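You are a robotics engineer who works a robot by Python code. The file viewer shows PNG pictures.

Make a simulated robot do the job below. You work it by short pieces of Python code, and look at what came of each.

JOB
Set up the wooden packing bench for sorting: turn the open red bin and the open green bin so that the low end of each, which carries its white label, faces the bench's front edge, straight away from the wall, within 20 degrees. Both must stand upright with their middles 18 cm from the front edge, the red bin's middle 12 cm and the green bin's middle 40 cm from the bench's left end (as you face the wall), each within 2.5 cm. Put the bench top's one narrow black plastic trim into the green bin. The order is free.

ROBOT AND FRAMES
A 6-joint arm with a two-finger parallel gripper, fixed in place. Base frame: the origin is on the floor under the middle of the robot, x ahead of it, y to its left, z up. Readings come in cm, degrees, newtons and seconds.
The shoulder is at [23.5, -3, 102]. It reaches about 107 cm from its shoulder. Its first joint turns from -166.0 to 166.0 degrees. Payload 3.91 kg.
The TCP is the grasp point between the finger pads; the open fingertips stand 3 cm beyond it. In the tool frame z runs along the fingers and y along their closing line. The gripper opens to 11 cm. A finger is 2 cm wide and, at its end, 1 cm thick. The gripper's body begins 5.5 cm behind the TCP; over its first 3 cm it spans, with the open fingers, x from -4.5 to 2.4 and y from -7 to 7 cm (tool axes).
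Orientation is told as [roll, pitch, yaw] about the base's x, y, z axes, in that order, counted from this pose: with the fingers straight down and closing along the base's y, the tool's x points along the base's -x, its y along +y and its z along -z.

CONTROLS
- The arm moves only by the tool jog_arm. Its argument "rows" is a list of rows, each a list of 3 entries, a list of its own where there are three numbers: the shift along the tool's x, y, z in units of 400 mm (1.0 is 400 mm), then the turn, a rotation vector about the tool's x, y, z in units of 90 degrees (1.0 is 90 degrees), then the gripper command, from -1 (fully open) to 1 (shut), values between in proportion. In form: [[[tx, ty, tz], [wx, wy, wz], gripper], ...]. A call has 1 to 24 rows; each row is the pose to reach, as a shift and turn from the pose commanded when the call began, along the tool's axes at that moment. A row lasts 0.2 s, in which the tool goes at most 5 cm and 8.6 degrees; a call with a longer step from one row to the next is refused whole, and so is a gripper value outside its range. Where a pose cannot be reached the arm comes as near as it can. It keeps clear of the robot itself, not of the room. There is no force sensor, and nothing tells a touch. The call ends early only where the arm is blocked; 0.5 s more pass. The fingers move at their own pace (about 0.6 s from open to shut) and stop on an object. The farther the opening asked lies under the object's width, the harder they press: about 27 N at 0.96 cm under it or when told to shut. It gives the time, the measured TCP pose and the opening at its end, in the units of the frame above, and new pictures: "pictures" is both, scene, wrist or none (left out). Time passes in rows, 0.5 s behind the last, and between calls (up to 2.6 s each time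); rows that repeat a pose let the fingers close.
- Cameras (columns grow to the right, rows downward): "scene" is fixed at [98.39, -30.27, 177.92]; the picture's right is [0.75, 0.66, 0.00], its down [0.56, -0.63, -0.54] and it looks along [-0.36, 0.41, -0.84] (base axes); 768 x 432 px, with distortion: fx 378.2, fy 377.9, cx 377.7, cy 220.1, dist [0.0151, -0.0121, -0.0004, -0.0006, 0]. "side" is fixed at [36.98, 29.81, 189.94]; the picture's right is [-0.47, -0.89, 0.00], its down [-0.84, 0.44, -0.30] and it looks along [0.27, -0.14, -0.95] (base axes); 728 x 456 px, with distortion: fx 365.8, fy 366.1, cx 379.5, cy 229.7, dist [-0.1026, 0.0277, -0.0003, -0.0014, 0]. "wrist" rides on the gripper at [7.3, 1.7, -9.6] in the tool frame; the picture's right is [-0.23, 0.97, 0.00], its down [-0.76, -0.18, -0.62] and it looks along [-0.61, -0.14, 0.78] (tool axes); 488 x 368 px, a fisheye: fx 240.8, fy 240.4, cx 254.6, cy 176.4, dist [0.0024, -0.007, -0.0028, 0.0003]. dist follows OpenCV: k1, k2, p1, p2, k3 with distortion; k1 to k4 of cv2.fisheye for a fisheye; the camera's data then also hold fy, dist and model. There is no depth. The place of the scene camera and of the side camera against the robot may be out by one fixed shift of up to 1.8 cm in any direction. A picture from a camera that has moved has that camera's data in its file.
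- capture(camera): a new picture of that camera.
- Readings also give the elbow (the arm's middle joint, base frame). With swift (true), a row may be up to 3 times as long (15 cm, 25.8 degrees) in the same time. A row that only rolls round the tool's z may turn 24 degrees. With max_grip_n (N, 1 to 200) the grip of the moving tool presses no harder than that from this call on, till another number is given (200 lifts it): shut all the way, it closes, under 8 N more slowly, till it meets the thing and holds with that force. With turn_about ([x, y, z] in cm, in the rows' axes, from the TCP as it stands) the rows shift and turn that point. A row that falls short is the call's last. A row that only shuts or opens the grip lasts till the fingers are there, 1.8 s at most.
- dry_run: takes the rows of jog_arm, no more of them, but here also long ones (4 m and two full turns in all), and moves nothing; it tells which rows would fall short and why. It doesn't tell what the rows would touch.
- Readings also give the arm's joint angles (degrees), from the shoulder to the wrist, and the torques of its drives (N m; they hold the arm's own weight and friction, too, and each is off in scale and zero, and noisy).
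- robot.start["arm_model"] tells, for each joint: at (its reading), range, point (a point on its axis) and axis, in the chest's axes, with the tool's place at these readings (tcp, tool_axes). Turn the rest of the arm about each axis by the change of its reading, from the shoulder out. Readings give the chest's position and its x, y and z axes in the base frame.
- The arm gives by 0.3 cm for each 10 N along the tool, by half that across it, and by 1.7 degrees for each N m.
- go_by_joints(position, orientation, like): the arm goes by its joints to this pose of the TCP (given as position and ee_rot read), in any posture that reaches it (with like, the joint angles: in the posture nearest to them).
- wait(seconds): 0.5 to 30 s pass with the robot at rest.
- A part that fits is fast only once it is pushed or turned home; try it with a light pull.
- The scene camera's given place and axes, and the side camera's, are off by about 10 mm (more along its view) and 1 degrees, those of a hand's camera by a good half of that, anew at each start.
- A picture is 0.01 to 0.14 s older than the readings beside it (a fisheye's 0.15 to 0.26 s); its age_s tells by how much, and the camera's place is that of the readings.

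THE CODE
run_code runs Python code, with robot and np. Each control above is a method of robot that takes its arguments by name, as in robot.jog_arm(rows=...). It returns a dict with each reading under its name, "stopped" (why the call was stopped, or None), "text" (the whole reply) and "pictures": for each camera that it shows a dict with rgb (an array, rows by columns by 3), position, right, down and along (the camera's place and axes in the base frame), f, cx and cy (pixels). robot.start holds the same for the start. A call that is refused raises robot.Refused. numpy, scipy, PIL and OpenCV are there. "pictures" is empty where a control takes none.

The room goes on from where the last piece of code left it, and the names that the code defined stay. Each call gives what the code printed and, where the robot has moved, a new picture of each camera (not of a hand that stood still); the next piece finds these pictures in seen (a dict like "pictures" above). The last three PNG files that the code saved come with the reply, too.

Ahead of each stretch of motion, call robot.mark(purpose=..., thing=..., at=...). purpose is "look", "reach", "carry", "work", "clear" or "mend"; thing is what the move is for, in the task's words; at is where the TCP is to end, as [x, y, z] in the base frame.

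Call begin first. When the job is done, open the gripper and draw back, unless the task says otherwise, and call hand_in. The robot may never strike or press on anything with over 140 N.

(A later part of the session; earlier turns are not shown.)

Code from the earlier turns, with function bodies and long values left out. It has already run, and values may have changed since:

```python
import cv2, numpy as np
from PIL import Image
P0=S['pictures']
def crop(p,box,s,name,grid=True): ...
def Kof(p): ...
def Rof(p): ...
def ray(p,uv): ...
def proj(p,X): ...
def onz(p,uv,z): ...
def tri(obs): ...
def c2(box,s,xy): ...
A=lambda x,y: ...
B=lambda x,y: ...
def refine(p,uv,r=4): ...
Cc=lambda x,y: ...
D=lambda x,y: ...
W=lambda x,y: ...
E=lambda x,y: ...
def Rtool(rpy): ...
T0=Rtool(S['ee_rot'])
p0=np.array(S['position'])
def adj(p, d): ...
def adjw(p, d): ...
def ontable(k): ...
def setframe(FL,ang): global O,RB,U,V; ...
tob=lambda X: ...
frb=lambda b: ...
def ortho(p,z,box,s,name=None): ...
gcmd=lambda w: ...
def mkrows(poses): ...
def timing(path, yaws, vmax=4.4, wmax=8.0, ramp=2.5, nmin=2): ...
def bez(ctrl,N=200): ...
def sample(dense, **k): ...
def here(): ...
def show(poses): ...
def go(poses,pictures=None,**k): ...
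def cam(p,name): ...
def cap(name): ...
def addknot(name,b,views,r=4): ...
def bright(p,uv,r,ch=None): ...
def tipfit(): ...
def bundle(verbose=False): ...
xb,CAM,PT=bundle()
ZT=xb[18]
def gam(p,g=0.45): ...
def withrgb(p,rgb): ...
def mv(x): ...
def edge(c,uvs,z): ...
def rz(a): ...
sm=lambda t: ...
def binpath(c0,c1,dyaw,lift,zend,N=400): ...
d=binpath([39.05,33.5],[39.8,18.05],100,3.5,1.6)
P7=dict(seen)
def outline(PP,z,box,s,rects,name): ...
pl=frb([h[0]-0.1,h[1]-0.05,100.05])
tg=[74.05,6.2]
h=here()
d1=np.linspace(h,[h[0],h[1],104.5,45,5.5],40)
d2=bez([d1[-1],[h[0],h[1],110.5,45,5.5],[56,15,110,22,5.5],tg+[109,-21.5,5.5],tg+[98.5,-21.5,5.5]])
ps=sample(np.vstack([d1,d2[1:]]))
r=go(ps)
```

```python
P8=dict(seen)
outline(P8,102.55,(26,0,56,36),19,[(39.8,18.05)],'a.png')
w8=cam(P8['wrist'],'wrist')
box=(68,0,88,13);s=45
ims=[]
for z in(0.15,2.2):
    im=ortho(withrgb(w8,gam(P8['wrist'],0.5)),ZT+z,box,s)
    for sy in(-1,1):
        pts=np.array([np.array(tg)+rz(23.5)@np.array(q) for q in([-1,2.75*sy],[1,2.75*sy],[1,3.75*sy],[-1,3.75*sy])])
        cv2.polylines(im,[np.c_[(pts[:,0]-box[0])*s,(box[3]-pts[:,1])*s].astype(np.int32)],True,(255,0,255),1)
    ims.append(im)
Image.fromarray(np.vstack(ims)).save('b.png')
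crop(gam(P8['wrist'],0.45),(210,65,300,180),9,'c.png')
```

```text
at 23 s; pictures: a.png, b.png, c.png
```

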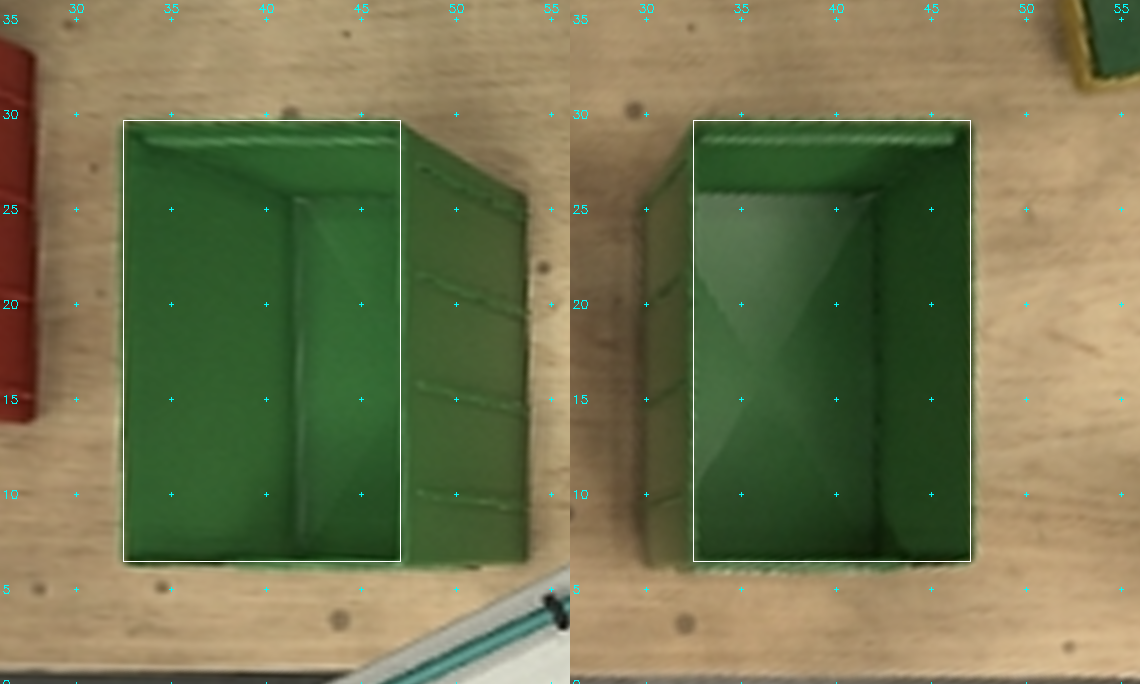

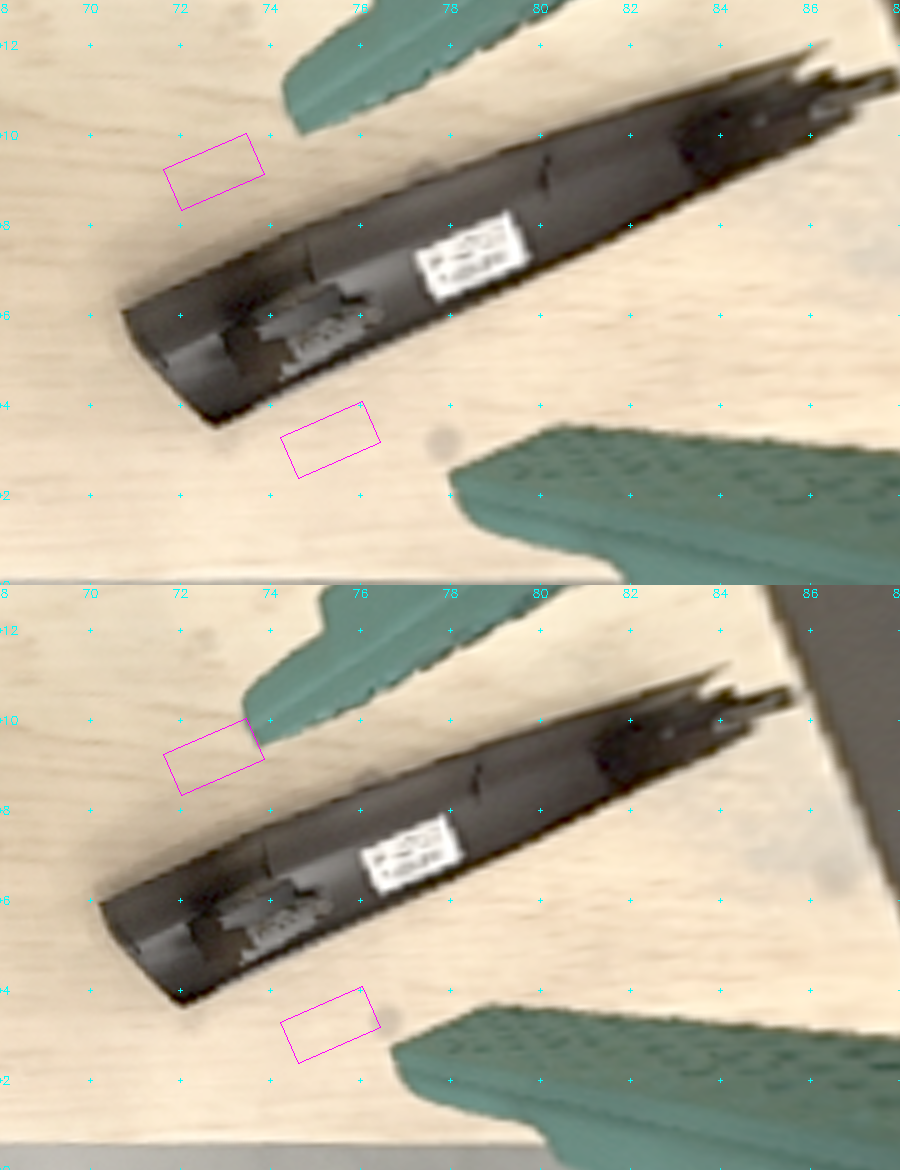

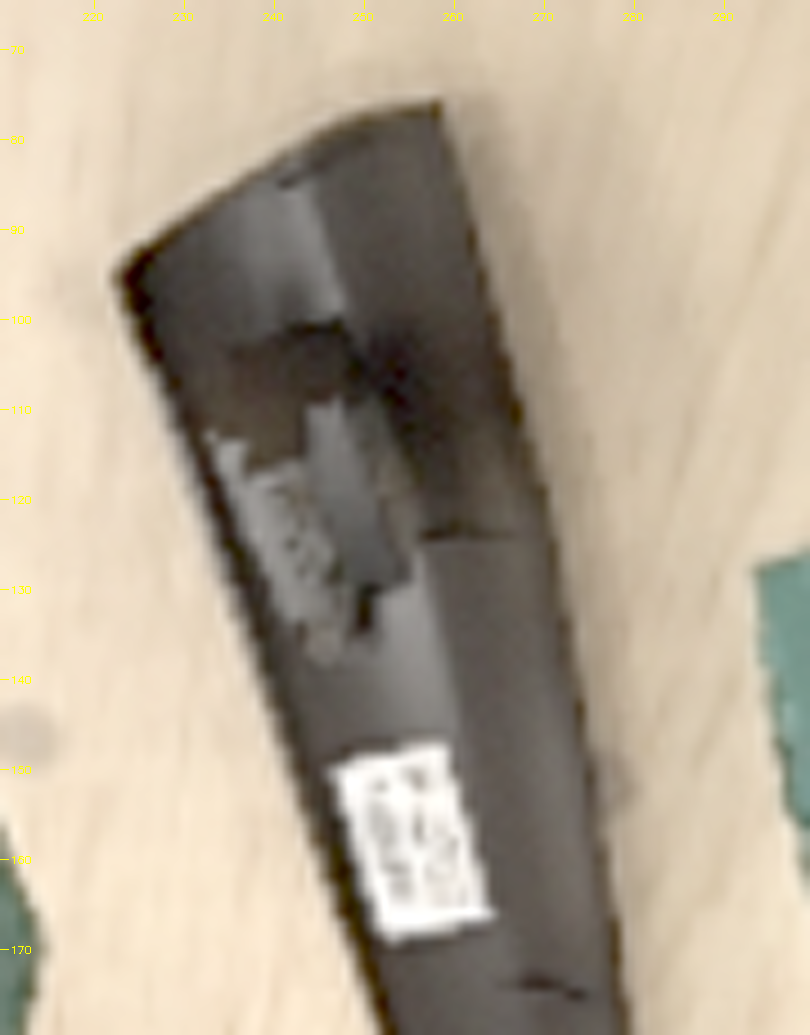

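```python
tg3=[73.9,6.25,93.5]
robot.mark(purpose='mend',thing='narrow black plastic trim',at=[float(a) for a in frb(tg3)])
ps=sample(np.linspace(here(),tg3+[-20,5.0],50),vmax=2.2)
ps+=[(frb(tg3),-20,0)]
show(ps)
r=go(ps,max_grip_n=15)
```

```text
[74.   6.2 98. ] -21.3 5.4
[74.   6.2 96.7] -21.0 5.3
[73.9  6.2 94.9] -20.4 5.1
[73.9  6.2 93.9] -20.1 5.0
[73.9  6.2 93.5] -20.0 5.0
[73.9  6.2 93.5] -20 0
t 26.2 pos [85.1, -13.01, 93.64] bench [74.09  6.18 93.64] err [ 0.09 -0.18  0.14] rot [-0.2, -0.1, -20.1] grip 2.47 
 q [9.1, 30.8, 0.0, 96.4, -0.2, 52.7, 11.1] tq [-0.17, -28.63, 0.07, -11.11, 0.01, 0.12, 0.0]
at 26 s; pictures: scene, wrist, side
```

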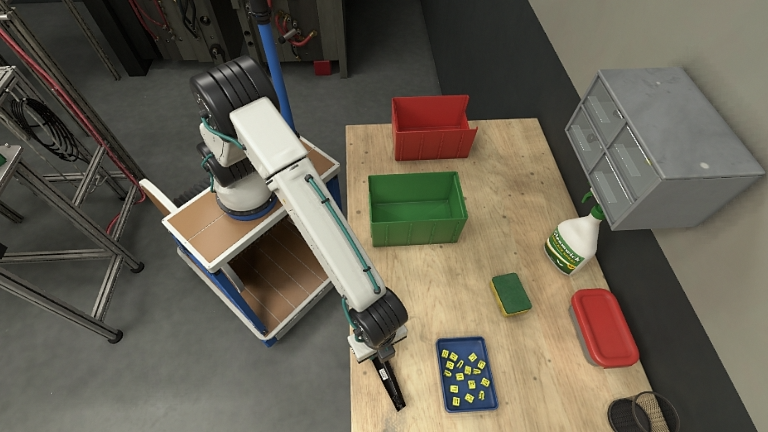

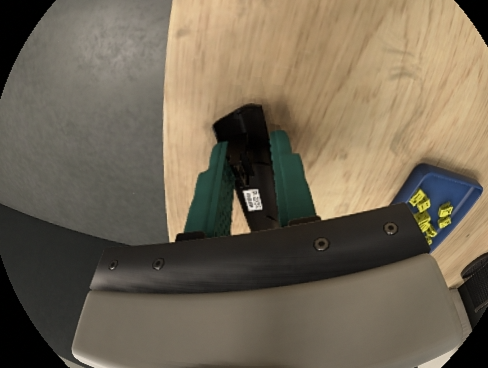

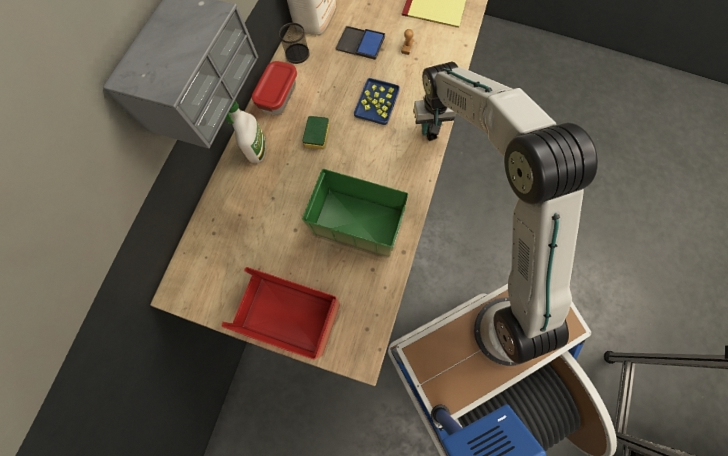

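```python
P9=dict(seen)
robot.mark(purpose='carry',thing='narrow black plastic trim into the green bin',at=[float(a) for a in frb([39.85,14.0,94.0])])
ps=sample(np.linspace(here(),[73.7,6.4,98.0,-20,0],50),vmax=2.0)
r=go(ps,pictures='wrist')
crop(gam(P9['wrist'],0.5),(180,90,330,240),6,'a.png')
crop(gam(r['pictures']['wrist'],0.5),(180,90,330,240),6,'b.png')
```

```text
t 27.6 pos [85.05, -12.66, 98.08] bench [73.81  6.4  98.08] err [ 0.07 -0.08  0.08] rot [-0.2, -0.1, -20.1] grip 2.49 
 q [8.8, 27.8, 0.0, 94.6, -0.1, 57.4, 11.3] tq [-0.5, -28.06, -0.18, -10.99, -0.06, -0.03, 0.04]
at 28 s; pictures: scene, wrist, side, a.png, b.png
```

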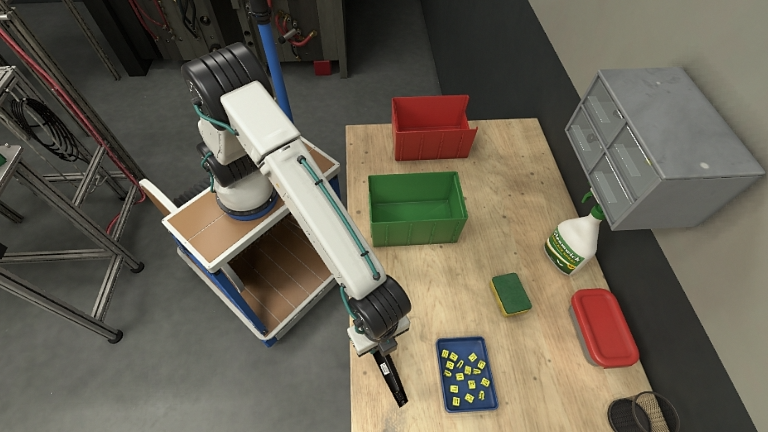

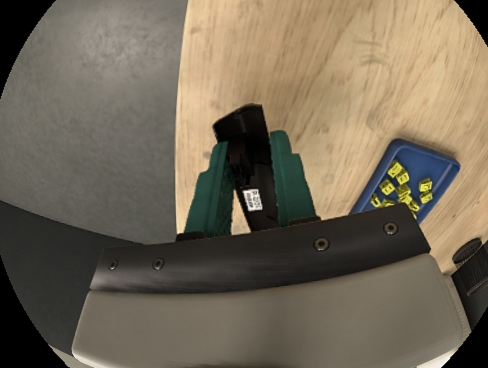

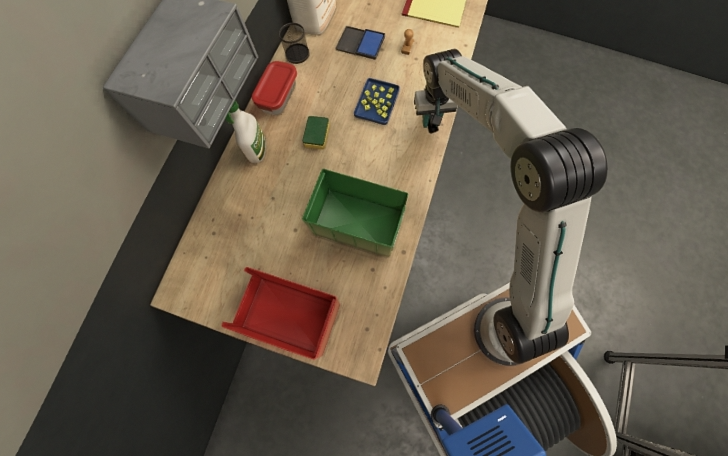

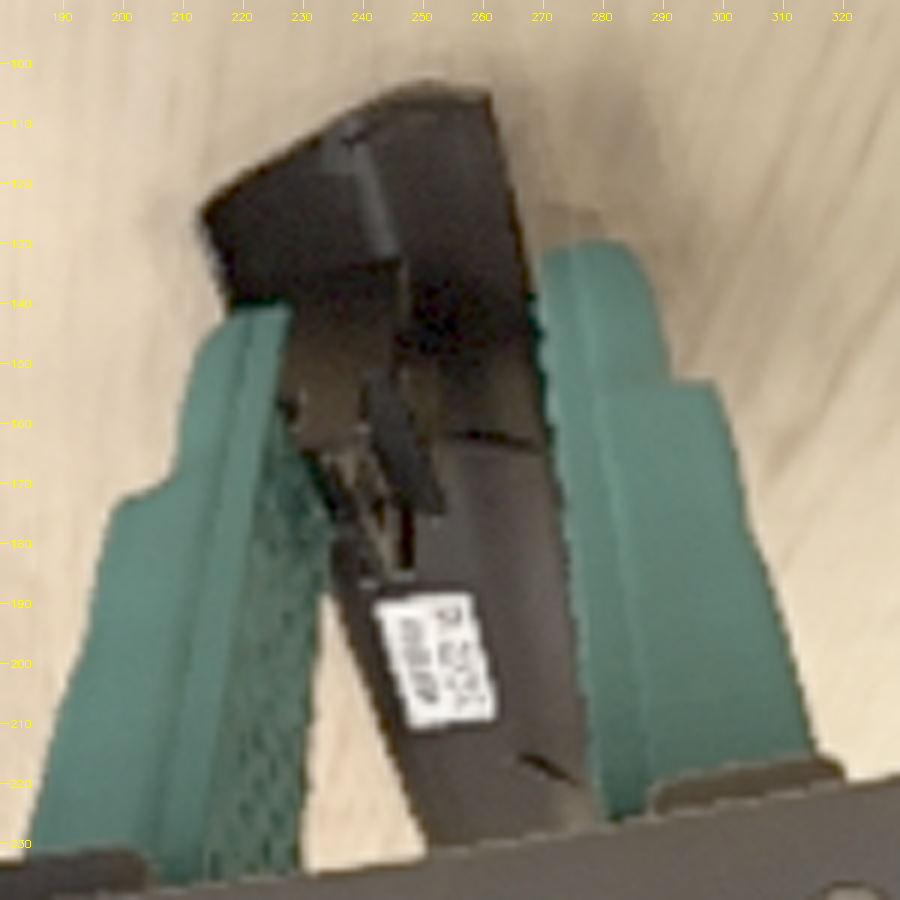

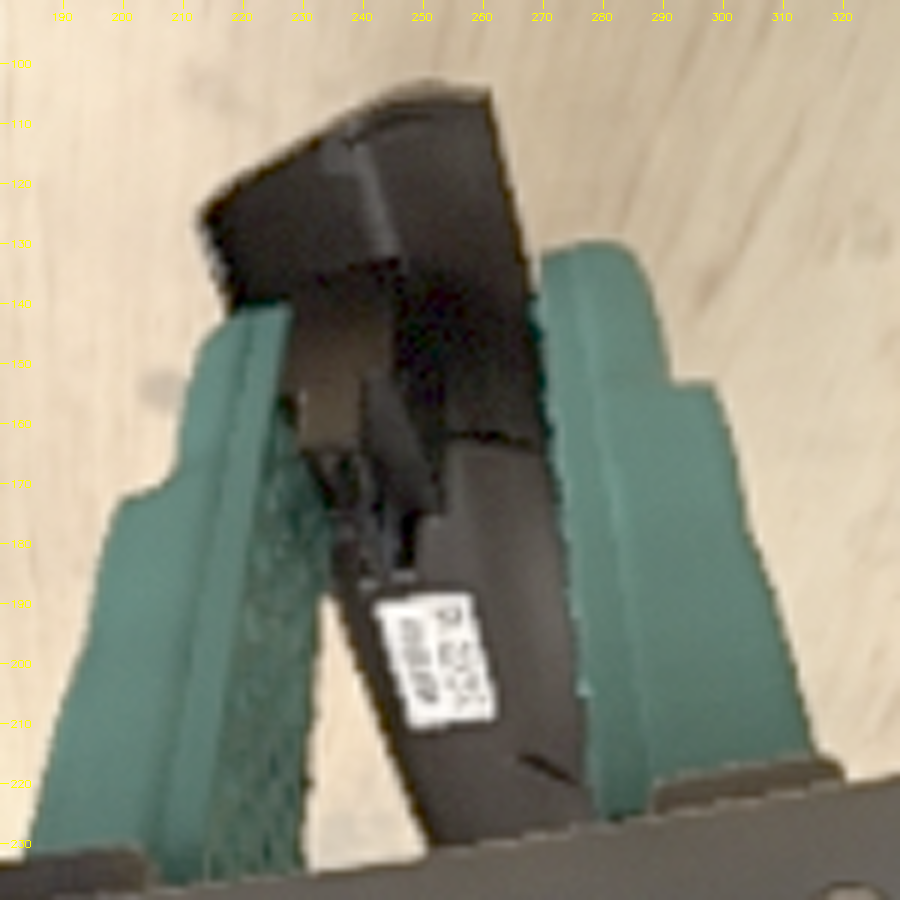

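```python
wc=CAM['w0']
for uv in[(104,247),(405,203),(89.5,289),(430,252),(72,352),(462,335),(95,241),(428,203)]:
    d=T0.T@ray(wc,uv); o=T0.T@(wc['position']-p0); print(uv,(o+d*(2.4-o[0])/d[0]).round(2))
h=here()
ps=sample(bez([h,[72,7,108,-19,0],[64,10,111,5,0],[46,13.5,109.5,45,0],[39.85,13.5,108,45,0]]),vmax=3.8)
show(ps)
r=go(ps)
```

```text
(104, 247) [ 2.4  -5.41 -5.9 ]
(405, 203) [ 2.4   5.22 -6.02]
(89.5, 289) [ 2.4  -5.3  -7.79]
(430, 252) [ 2.4   5.17 -7.85]
(72, 352) [  2.4   -5.25 -10.25]
(462, 335) [  2.4    5.15 -10.28]
(95, 241) [ 2.4  -6.16 -5.55]
(428, 203) [ 2.4   5.97 -6.26]
[73.5  6.5 99.1] -19.8 0.0
[ 72.6   6.8 101.5] -18.3 0.0
[ 70.6   7.4 104.6] -13.6 0.0
[ 67.7   8.3 106.7] -6.6 0.0
[ 64.4   9.2 108. ] 1.2 0.0
[ 61.   10.  108.8] 9.1 0.0
[ 57.4  10.8 109.2] 16.9 0.0
[ 53.8  11.6 109.4] 24.5 0.0
[ 50.1  12.3 109.3] 31.6 0.0
[ 46.4  12.9 109. ] 37.9 0.0
[ 42.8  13.3 108.6] 43.0 0.0
[ 40.6  13.5 108.2] 44.8 0.0
[ 39.8  13.5 108. ] 45.0 0.0
t 30.6 pos [66.04, 16.34, 108.09] bench [ 39.86  13.46 108.09] err [-0.02 -0.03  0.09] rot [-0.1, 0.2, 45.1] grip 2.49 
 q [-24.5, 3.4, 0.0, 113.9, -0.2, 62.7, -20.5] tq [0.09, -16.22, -0.04, -12.11, 0.09, 0.13, -0.07]
at 31 s; pictures: scene, wrist, side
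```

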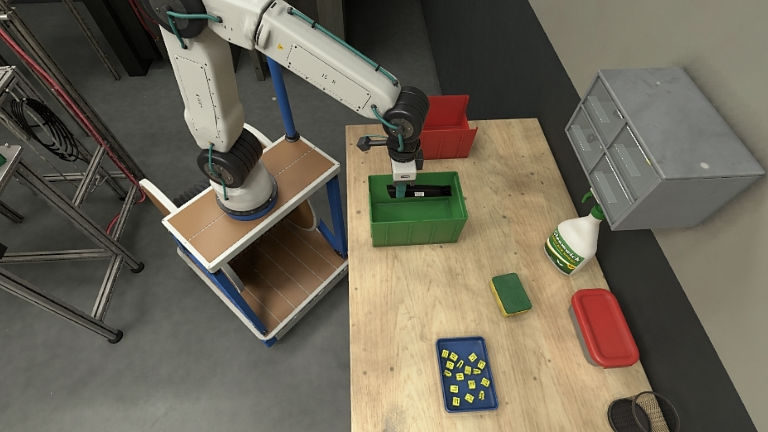

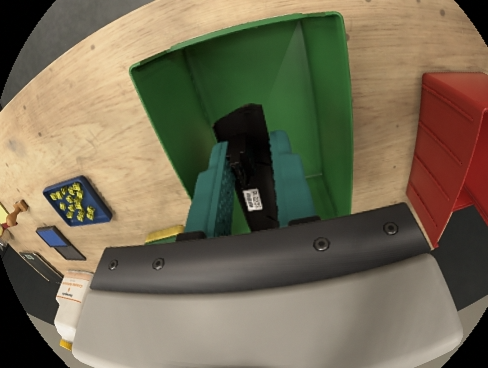

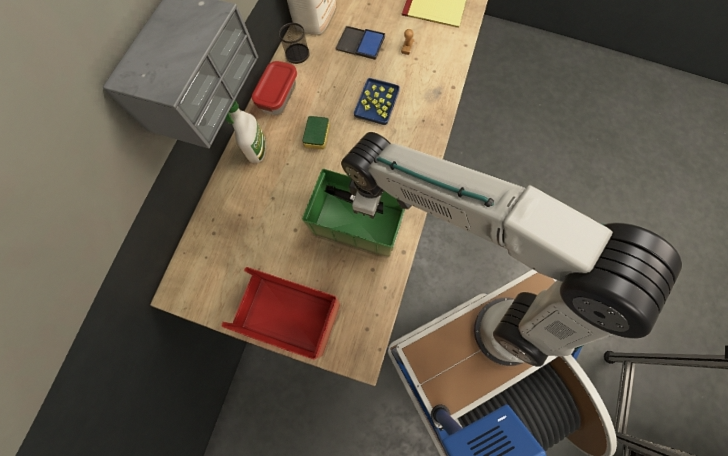

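```python
P10=dict(seen)
w10=cam(P10['wrist'],'wrist')
print('rims',tob(onz(w10,np.array([(131,70),(160,148),(190,222),(343,18),(351,120),(352,200)],float),102.55)).round(2))
outline(P10,104.7,(26,0,56,36),19,[(39.85,18.0)],'a.png')
crop(gam(P10['wrist'],0.7),(115,0,375,250),4,'b.png')
```

```text
rims [[ 46.9    6.55 102.55]
 [ 47.39  13.3  102.55]
 [ 48.45  22.27 102.55]
 [ 32.07   6.64 102.55]
 [ 32.14  14.34 102.55]
 [ 31.91  23.11 102.55]]
at 31 s; pictures: a.png, b.png
```

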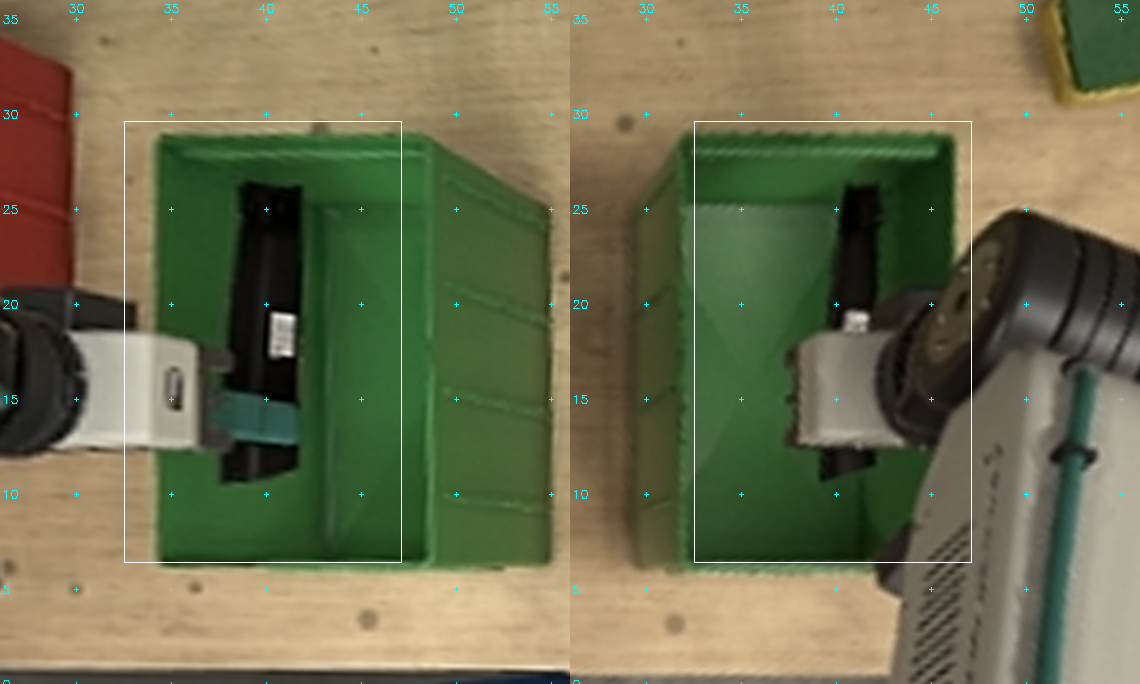

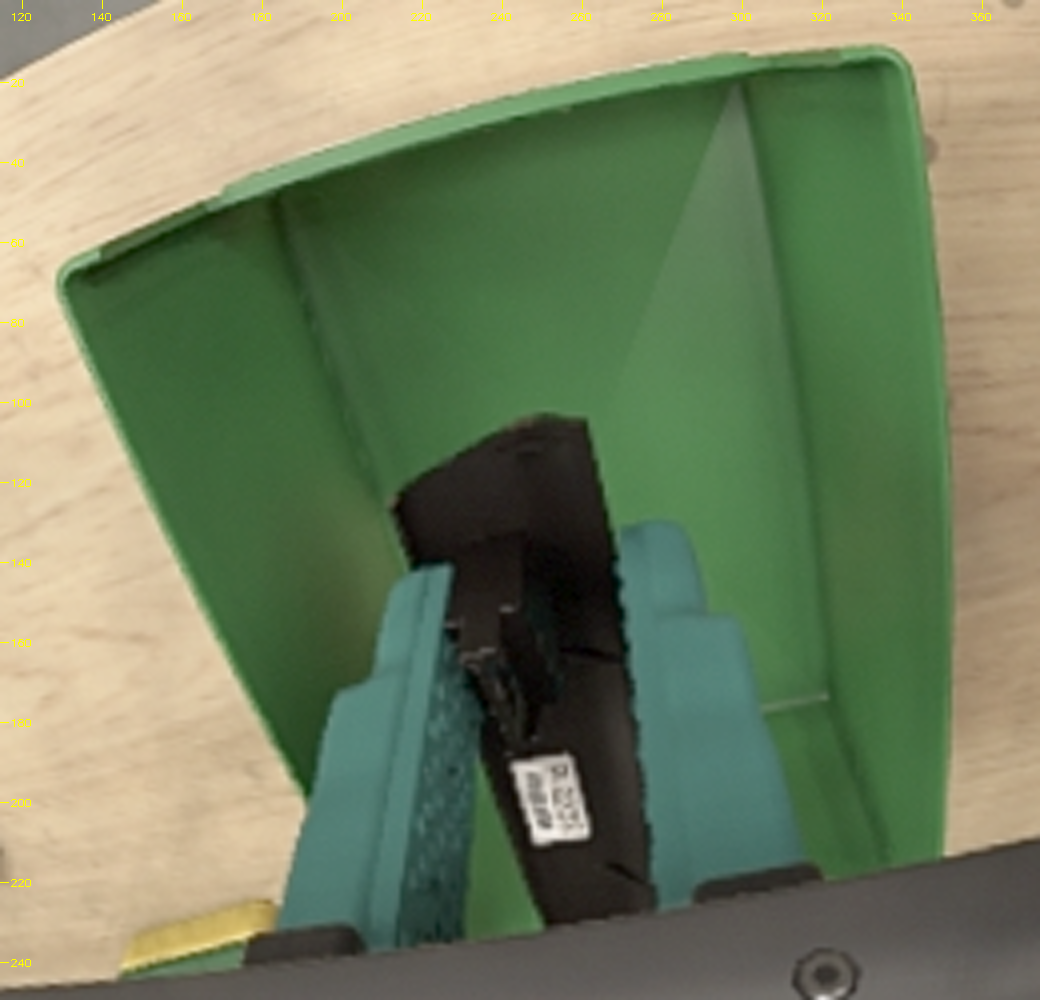

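```python
pt=[39.78,13.5,94.0]
robot.mark(purpose='carry',thing='narrow black plastic trim into the green bin',at=[float(a) for a in frb(pt)])
ps=sample(np.linspace(here(),pt+[45,0],80),vmax=2.6,ramp=3)
r=go(ps,pictures='wrist')
assert not r['stopped'] and abs(r['position'][2]-94.0)<0.4
Image.fromarray(r['pictures']['wrist']['rgb']).save('a.png')
robot.mark(purpose='clear',thing='narrow black plastic trim',at=[float(a) for a in frb([39.78,13.5,107])])
r=go([(frb(pt),45,5.2)])
```

```text
t 32.9 pos [66.1, 16.35, 94.14] bench [39.89 13.51 94.14] err [ 0.09 -0.07  0.14] rot [-0.2, 0.1, 45.1] grip 2.49 
 q [-24.4, 13.5, 0.0, 122.8, -0.3, 43.7, -20.4] tq [0.36, -18.78, -0.27, -10.03, -0.02, -0.05, -0.06]
t 33.6 pos [66.11, 16.35, 94.11] bench [39.9  13.52 94.11] err [ 0.1  -0.07  0.11] rot [-0.2, 0.1, 45.1] grip 5.21 
 q [-24.4, 13.6, 0.0, 122.8, -0.3, 43.7, -20.4] tq [-0.05, -19.01, -0.29, -9.59, -0.03, 0.11, 0.0]
at 34 s; pictures: scene, wrist, side, a.png
```

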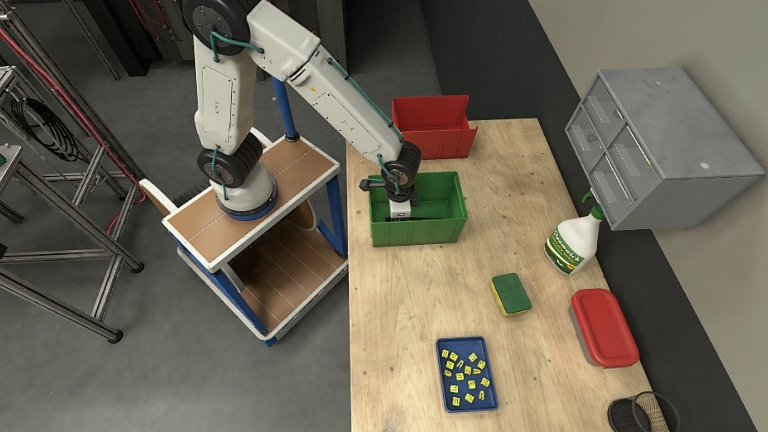

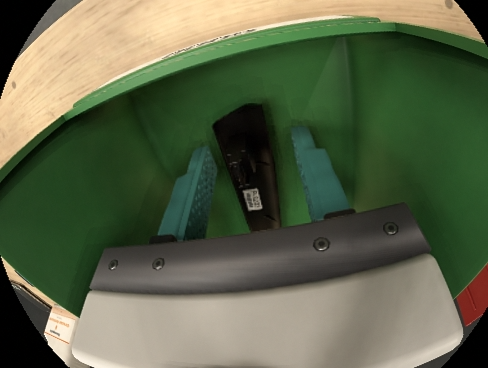

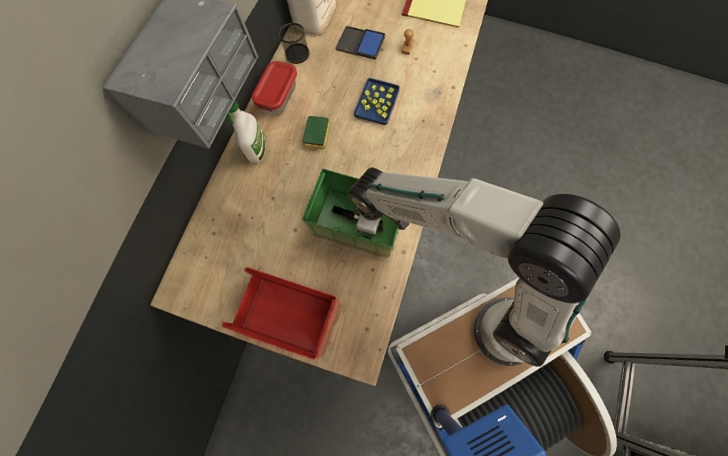

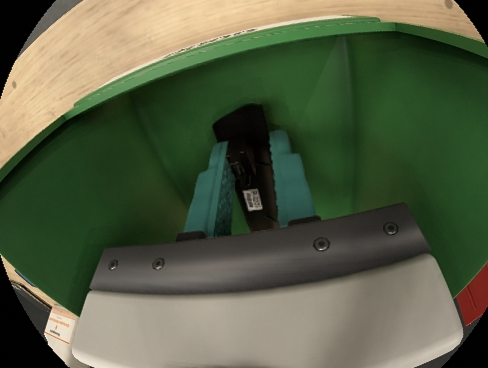

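```python
c=CAM['scene']
for uv in[A(366,290),A(461,282),A(564,275),A(665,268)]:
    d=RB@ray(c,uv); o=tob(c['position']); print('rib',(o+d*(16.9-o[0])/d[0]).round(1))
gr=[16.85,25.8,100.0]
robot.mark(purpose='reach',thing='open red bin',at=[float(a) for a in frb(gr)])
h=here()
d1=np.linspace(h,[h[0],h[1],103.5,45,5.2],60)
d2=bez([d1[-1],[h[0],h[1],111.5,45,5.2],[28,20,109,45,5.2],[16.85,25.8,112,45,5.2],[16.85,25.8,106.5,45,5.2]])
ps=sample(np.vstack([d1,d2[1:]]),vmax=4.0)
show(ps)
r=go(ps)
```

```text
rib [ 16.9  17.1 100.1]
rib [ 16.9  22.6 100.4]
rib [ 16.9  28.5 100.6]
rib [ 16.9  34.4 100.8]
[39.8 13.5 95.1] 45.0 5.2
[39.8 13.5 97.7] 45.0 5.2
[ 39.8  13.5 101.4] 45.0 5.2
[ 39.6  13.6 105.1] 45.0 5.2
[ 37.4  14.8 107.8] 45.0 5.2
[ 34.4  16.4 109. ] 45.0 5.2
[ 31.2  18.2 109.6] 45.0 5.2
[ 27.9  19.9 109.9] 45.0 5.2
[ 24.6  21.7 110. ] 45.0 5.2
[ 21.4  23.4 109.7] 45.0 5.2
[ 18.2  25.1 108.8] 45.0 5.2
[ 16.9  25.8 107.2] 45.0 5.2
[ 16.8  25.8 106.5] 45.0 5.2
t 36.7 pos [58.44, 41.17, 106.52] bench [ 16.93  25.64 106.52] err [-0.06 -0.17  0.02] rot [-0.2, 0.2, 45.1] grip 5.21 
 q [-51.7, 16.3, 0.0, 99.7, -0.2, 64.2, 6.7] tq [0.46, -23.46, -0.12, -11.5, 0.09, -0.03, -0.02]
at 37 s; pictures: scene, wrist, side
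```

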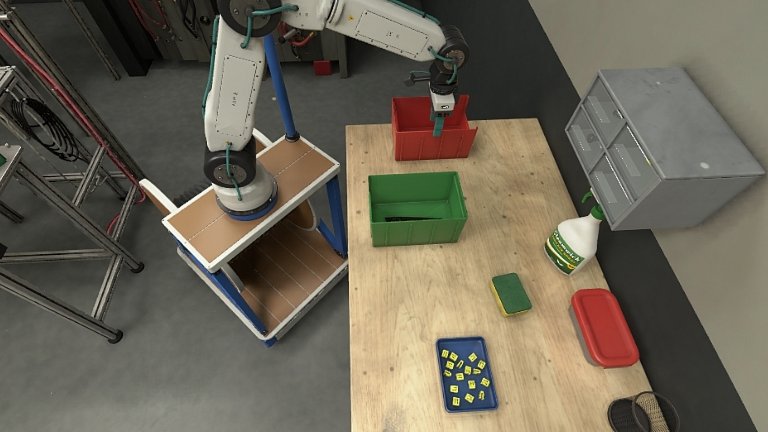

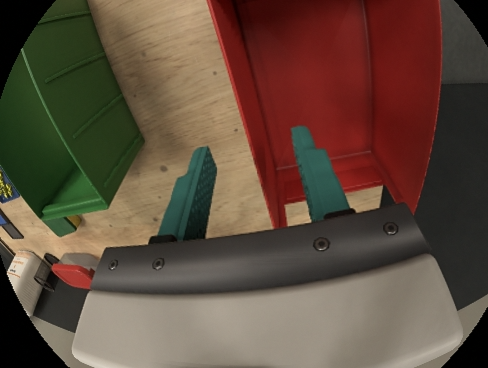

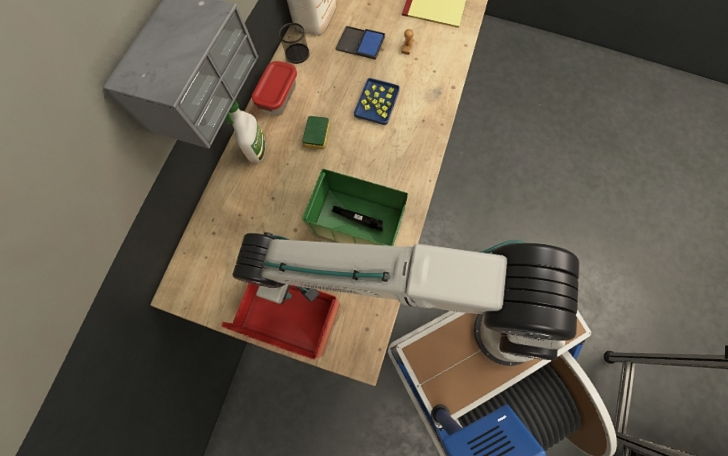

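```python
P11=dict(seen); w11=cam(P11['wrist'],'wrist')
rim=tob(onz(w11,np.array([(208.5,2),(241,110),(274.5,226)],float),102.55)); print(rim.round(2))
c0=np.array([9.77,26.7]); c1=np.array([11.77,18.1]); off=np.array(gr[:2])-c0
test=[(frb(gr),45,0)]+[(frb(list(c0+(c1-c0)*a+rz(180*a)@off)+[103.5]),45+180*a,0) for a in np.linspace(0,1,13)]+[(frb(list(c1-off)+[100]),225,0),(frb(list(c1-off)+[114]),225,5)]
rr=robot.dry_run(rows=mkrows(test)); print(rr['text'])
assert 'every row is in reach' in rr['text'] and abs(rim[1,0]-16.85)<0.7
robot.mark(purpose='reach',thing='open red bin',at=[float(a) for a in frb(gr)])
ps=sample(np.linspace(here(),gr+[45,4.0],50),vmax=2.6)+[(frb(gr),45,0)]
r=go(ps,max_grip_n=200)
```

```text
[[ 17.    16.34 102.55]
 [ 16.93  23.43 102.55]
 [ 16.85  35.01 102.55]]
every row is in reach
t 38.8 pos [58.42, 41.29, 100.16] bench [ 16.83  25.71 100.16] err [-0.08 -0.05  0.16] rot [0.6, -0.3, 45.0] grip 0.27 
 q [-51.5, 19.6, 0.0, 104.3, 0.7, 55.8, 6.1] tq [-0.01, -22.45, -0.1, -9.94, -0.71, 0.05, 0.05]
at 39 s; pictures: scene, wrist, side
```

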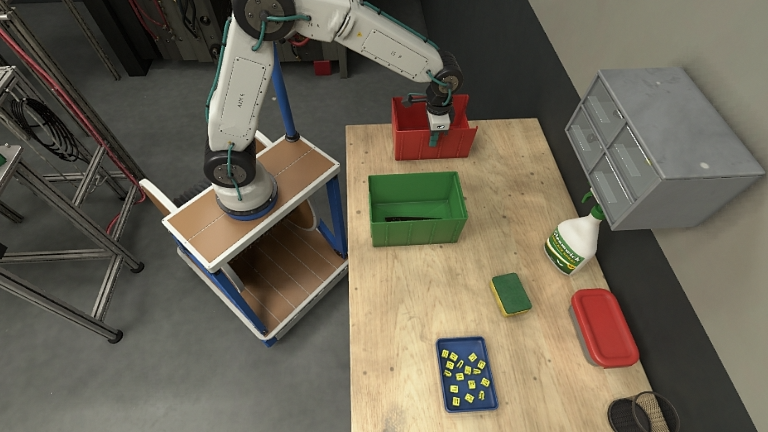

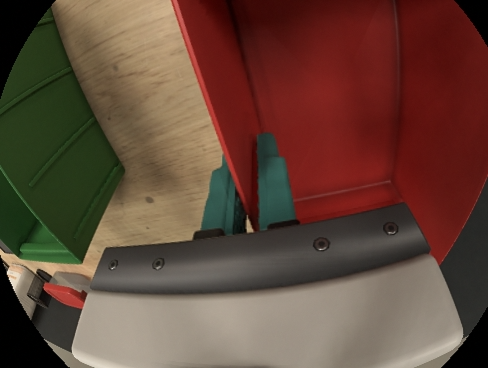

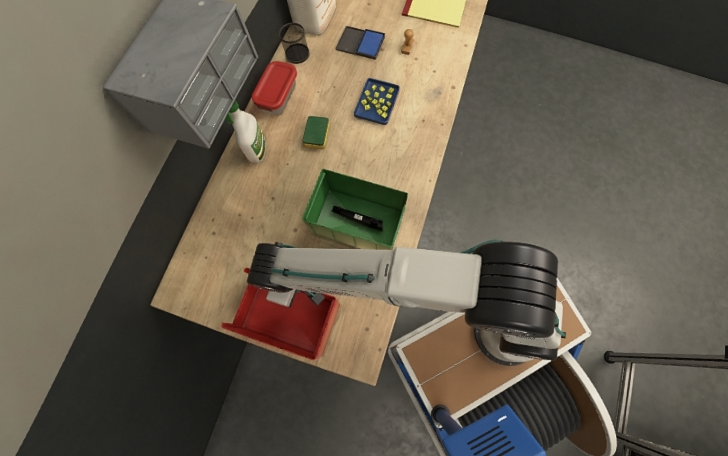

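```python
inc=np.array([0.5,4,8]+[8.5]*19+[4.5,1.5]); a=np.cumsum(inc)/180; print(len(inc),a[-1])
zs=np.array([1.2,2.9]+[3.5]*19+[3.2,2.2,1.6])+100
ps=[(frb(list(c0+(c1-c0)*ai+rz(180*ai)@off)+[z]),45+180*ai,0) for ai,z in zip(a,zs)]
robot.mark(purpose='carry',thing='open red bin',at=[float(x) for x in frb(list(c1-off)+[100.05])])
r=go(ps)
```

```text
24 1.0
t 44.3 pos [45.13, 45.11, 101.4] bench [  4.73  19.02 101.4 ] err [ 0.04 -0.02 -0.2 ] rot [0.2, 0.0, -134.9] grip 0.27 
 q [-66.0, 14.5, 0.0, 109.6, -0.3, 55.9, -159.0] tq [-0.29, -22.96, -0.01, -12.14, -0.24, 0.09, 0.05]
at 44 s; pictures: scene, wrist, side
```

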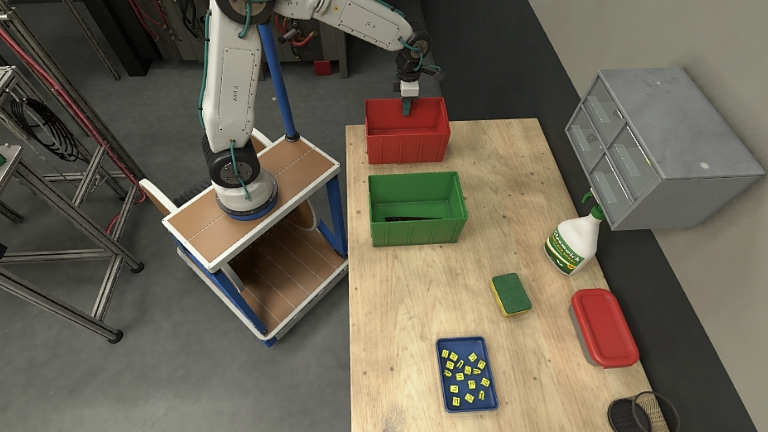

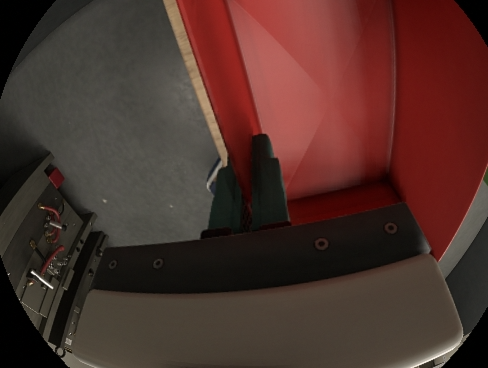

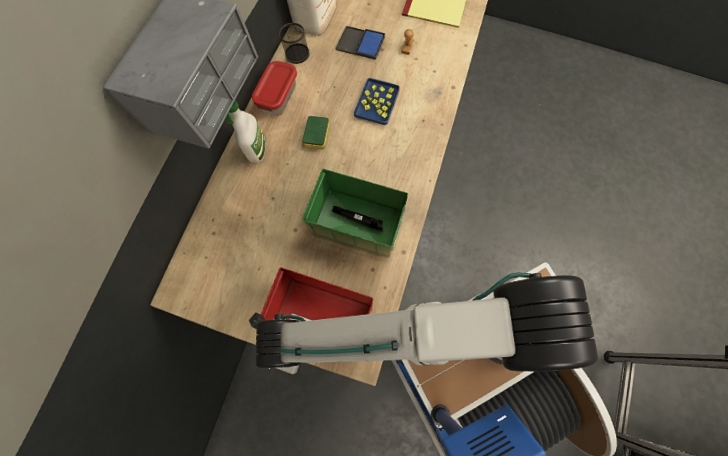

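```python
P12=dict(seen)
outline(P12,103.7,(-3,0,27,36),19,[(11.77,18.1)],'a.png')
```

```text
at 44 s; pictures: a.png
```

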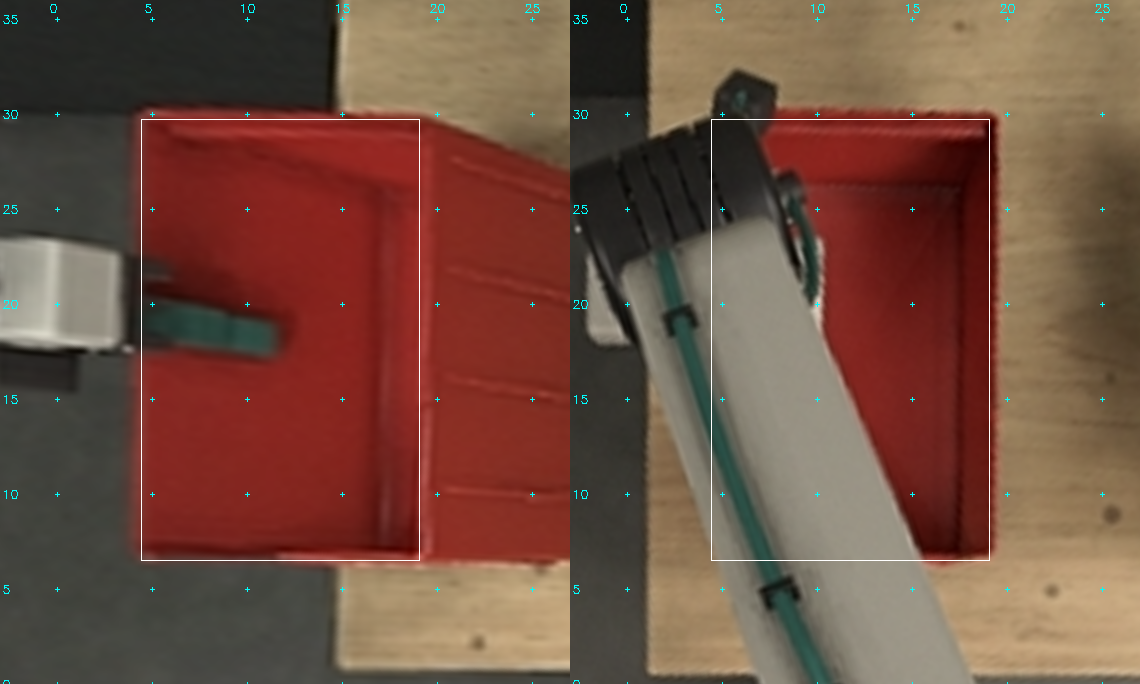

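```python
h=here()
pl=[h[0]-0.05,h[1]-0.25,100.12]
robot.mark(purpose='carry',thing='open red bin',at=[float(a) for a in frb(pl)])
r=go([(frb([h[0],h[1]-0.15,100.8]),225,0),(frb([pl[0],pl[1],100.3]),225,0),(frb(pl),225,0)])
end=[7.0,11.0,117.0]
robot.mark(purpose='clear',thing='open red bin',at=[float(a) for a in frb(end)])
r=go([(frb(pl),225,5.5)])
assert r['grip_width']>4
h=here()
d1=np.linspace(h,[h[0],h[1],106,225,6.5],40)
d2=bez([d1[-1],[h[0],h[1],113,225,11],end+[225,11]])
ps=sample(np.vstack([d1,d2[1:]]),vmax=4.0); show(ps)
r=go(ps)
```

```text
t 45.1 pos [44.94, 44.88, 100.16] bench [  4.76  18.72 100.16] err [ 0.06 -0.1   0.04] rot [0.5, -0.1, -135.0] grip 0.27 
 q [-66.2, 15.2, 0.0, 110.5, -0.8, 54.7, -158.3] tq [0.09, -21.96, -0.22, -11.46, -0.16, 0.32, 0.05]
t 46.3 pos [44.82, 45.01, 99.96] bench [ 4.58 18.73 99.96] err [-0.06  0.03 -0.16] rot [0.3, -0.2, -135.1] grip 5.49 
 q [-66.0, 15.2, 0.0, 110.7, -0.3, 54.4, -158.7] tq [0.51, -21.98, -0.1, -10.71, 0.06, 0.0, -0.1]
[  4.6  18.8 101.2] 225.0 5.7
[  4.6  18.8 103.6] 225.0 6.1
[  4.7  18.7 107.1] 225.0 7.2
[  4.9  17.8 110.5] 225.0 9.1
[  5.5  15.9 113.4] 225.0 10.3
[  6.3  13.3 115.6] 225.0 10.9
[  6.8  11.6 116.7] 225.0 11.0
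[  7.  11. 117.] 225.0 11.0
t 48.3 pos [41.09, 37.81, 117.11] bench [  7.03  11.   117.11] err [ 0.02 -0.03  0.11] rot [0.2, 0.2, -135.1] grip 10.88 
 q [-66.7, -3.0, 0.0, 108.6, -0.3, 74.2, -158.1] tq [-0.38, -13.54, -0.1, -12.74, -0.01, 0.08, -0.02]
at 48 s; pictures: scene, wrist, side
```

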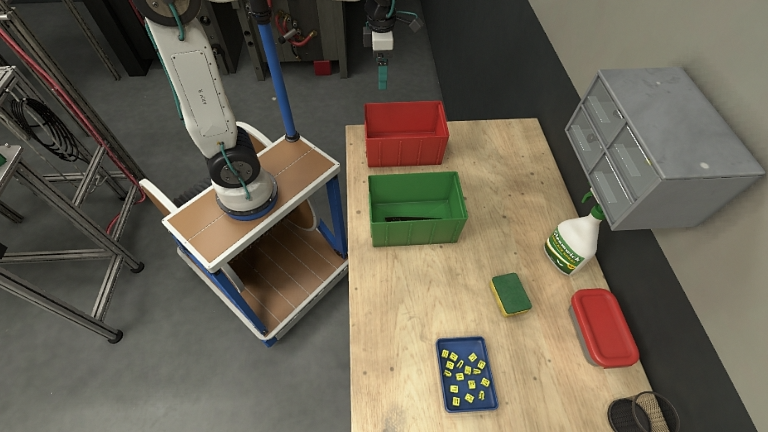

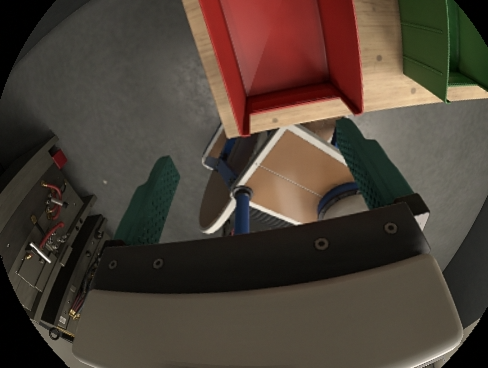

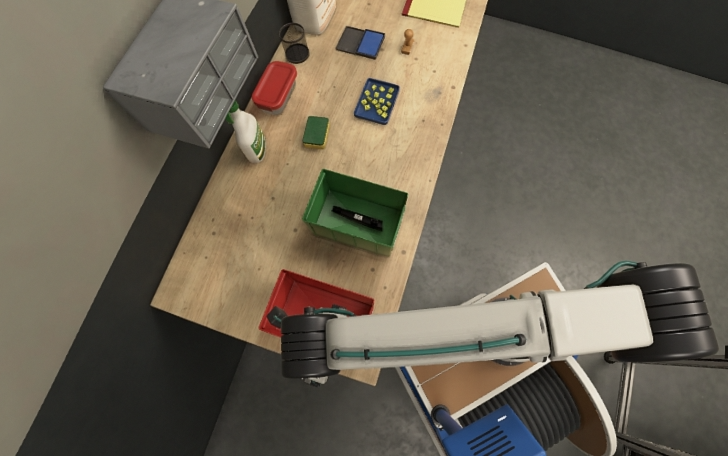

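```python
PF=dict(seen)
FLb=tob(PT['FL']); print('corner',FLb)
ims=[]
for c in('scene','side'):
    box=(-3,-2,55,36);s=16
    im=ortho(cam(PF[c],c),102.6,box,s)
    for cu,cv in[(FLb[0]+12,FLb[1]+18),(FLb[0]+40,FLb[1]+18)]:
        cv2.rectangle(im,(int((cu-7.3-box[0])*s),int((box[3]-cv-11.6)*s)),(int((cu+7.3-box[0])*s),int((box[3]-cv+11.6)*s)),(255,255,255),1)
    ims.append(im)
Image.fromarray(np.vstack(ims)).save('a.png')
df=lambda c:np.abs(cv2.GaussianBlur(P0[c]['rgb'],(3,3),0).astype(int)-cv2.GaussianBlur(PF[c]['rgb'],(3,3),0)).max(2)
Image.fromarray(np.clip(np.vstack([df('scene')[:,:728],df('side')])*3,0,255).astype(np.uint8)).save('b.png')
```

```text
corner [-2.40120842e-01  8.62728682e-02  9.00090778e+01]
at 48 s; pictures: a.png, b.png
```

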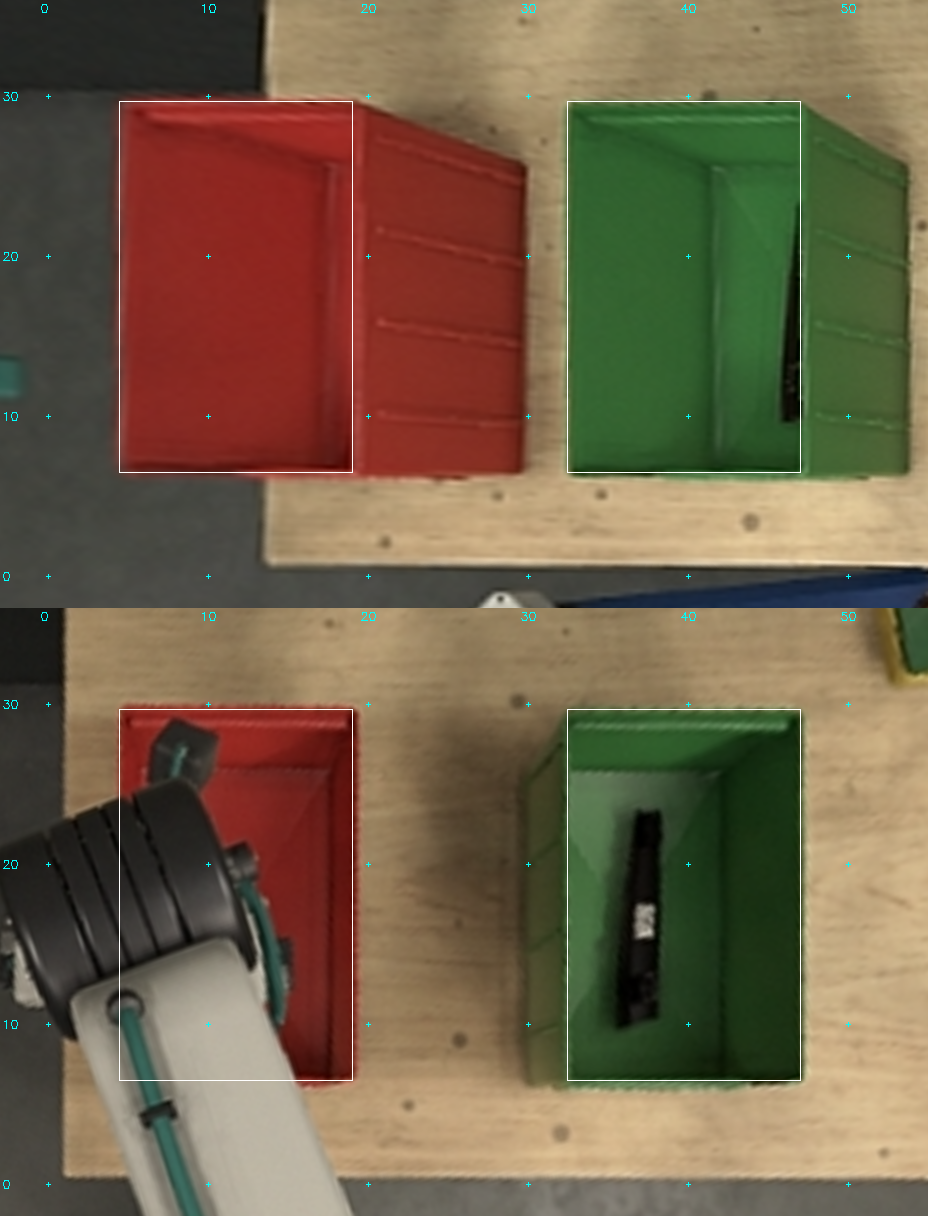

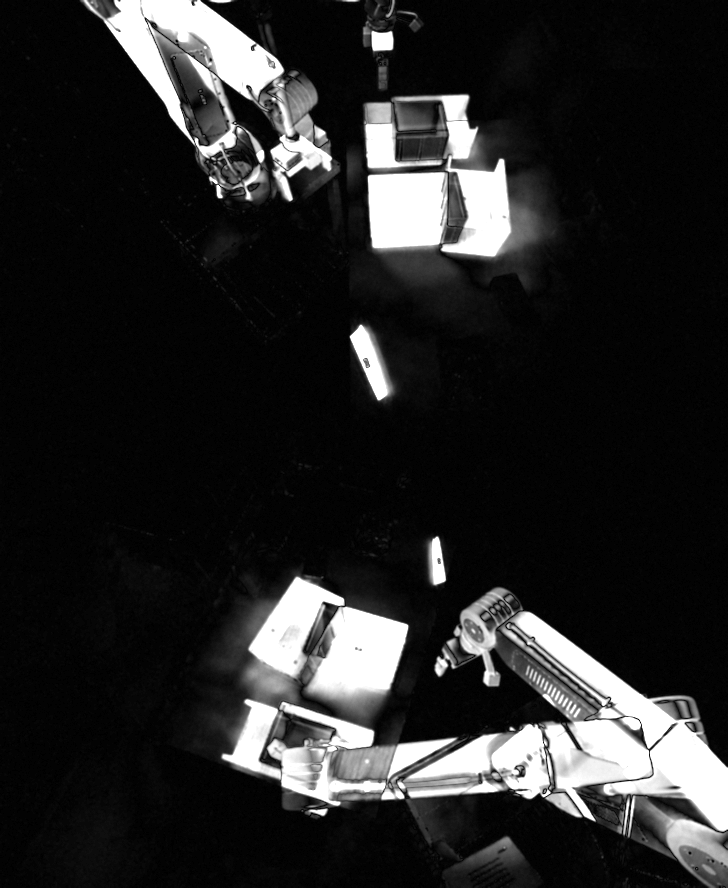

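Request:
hand_in()

```text
Handed in.
```

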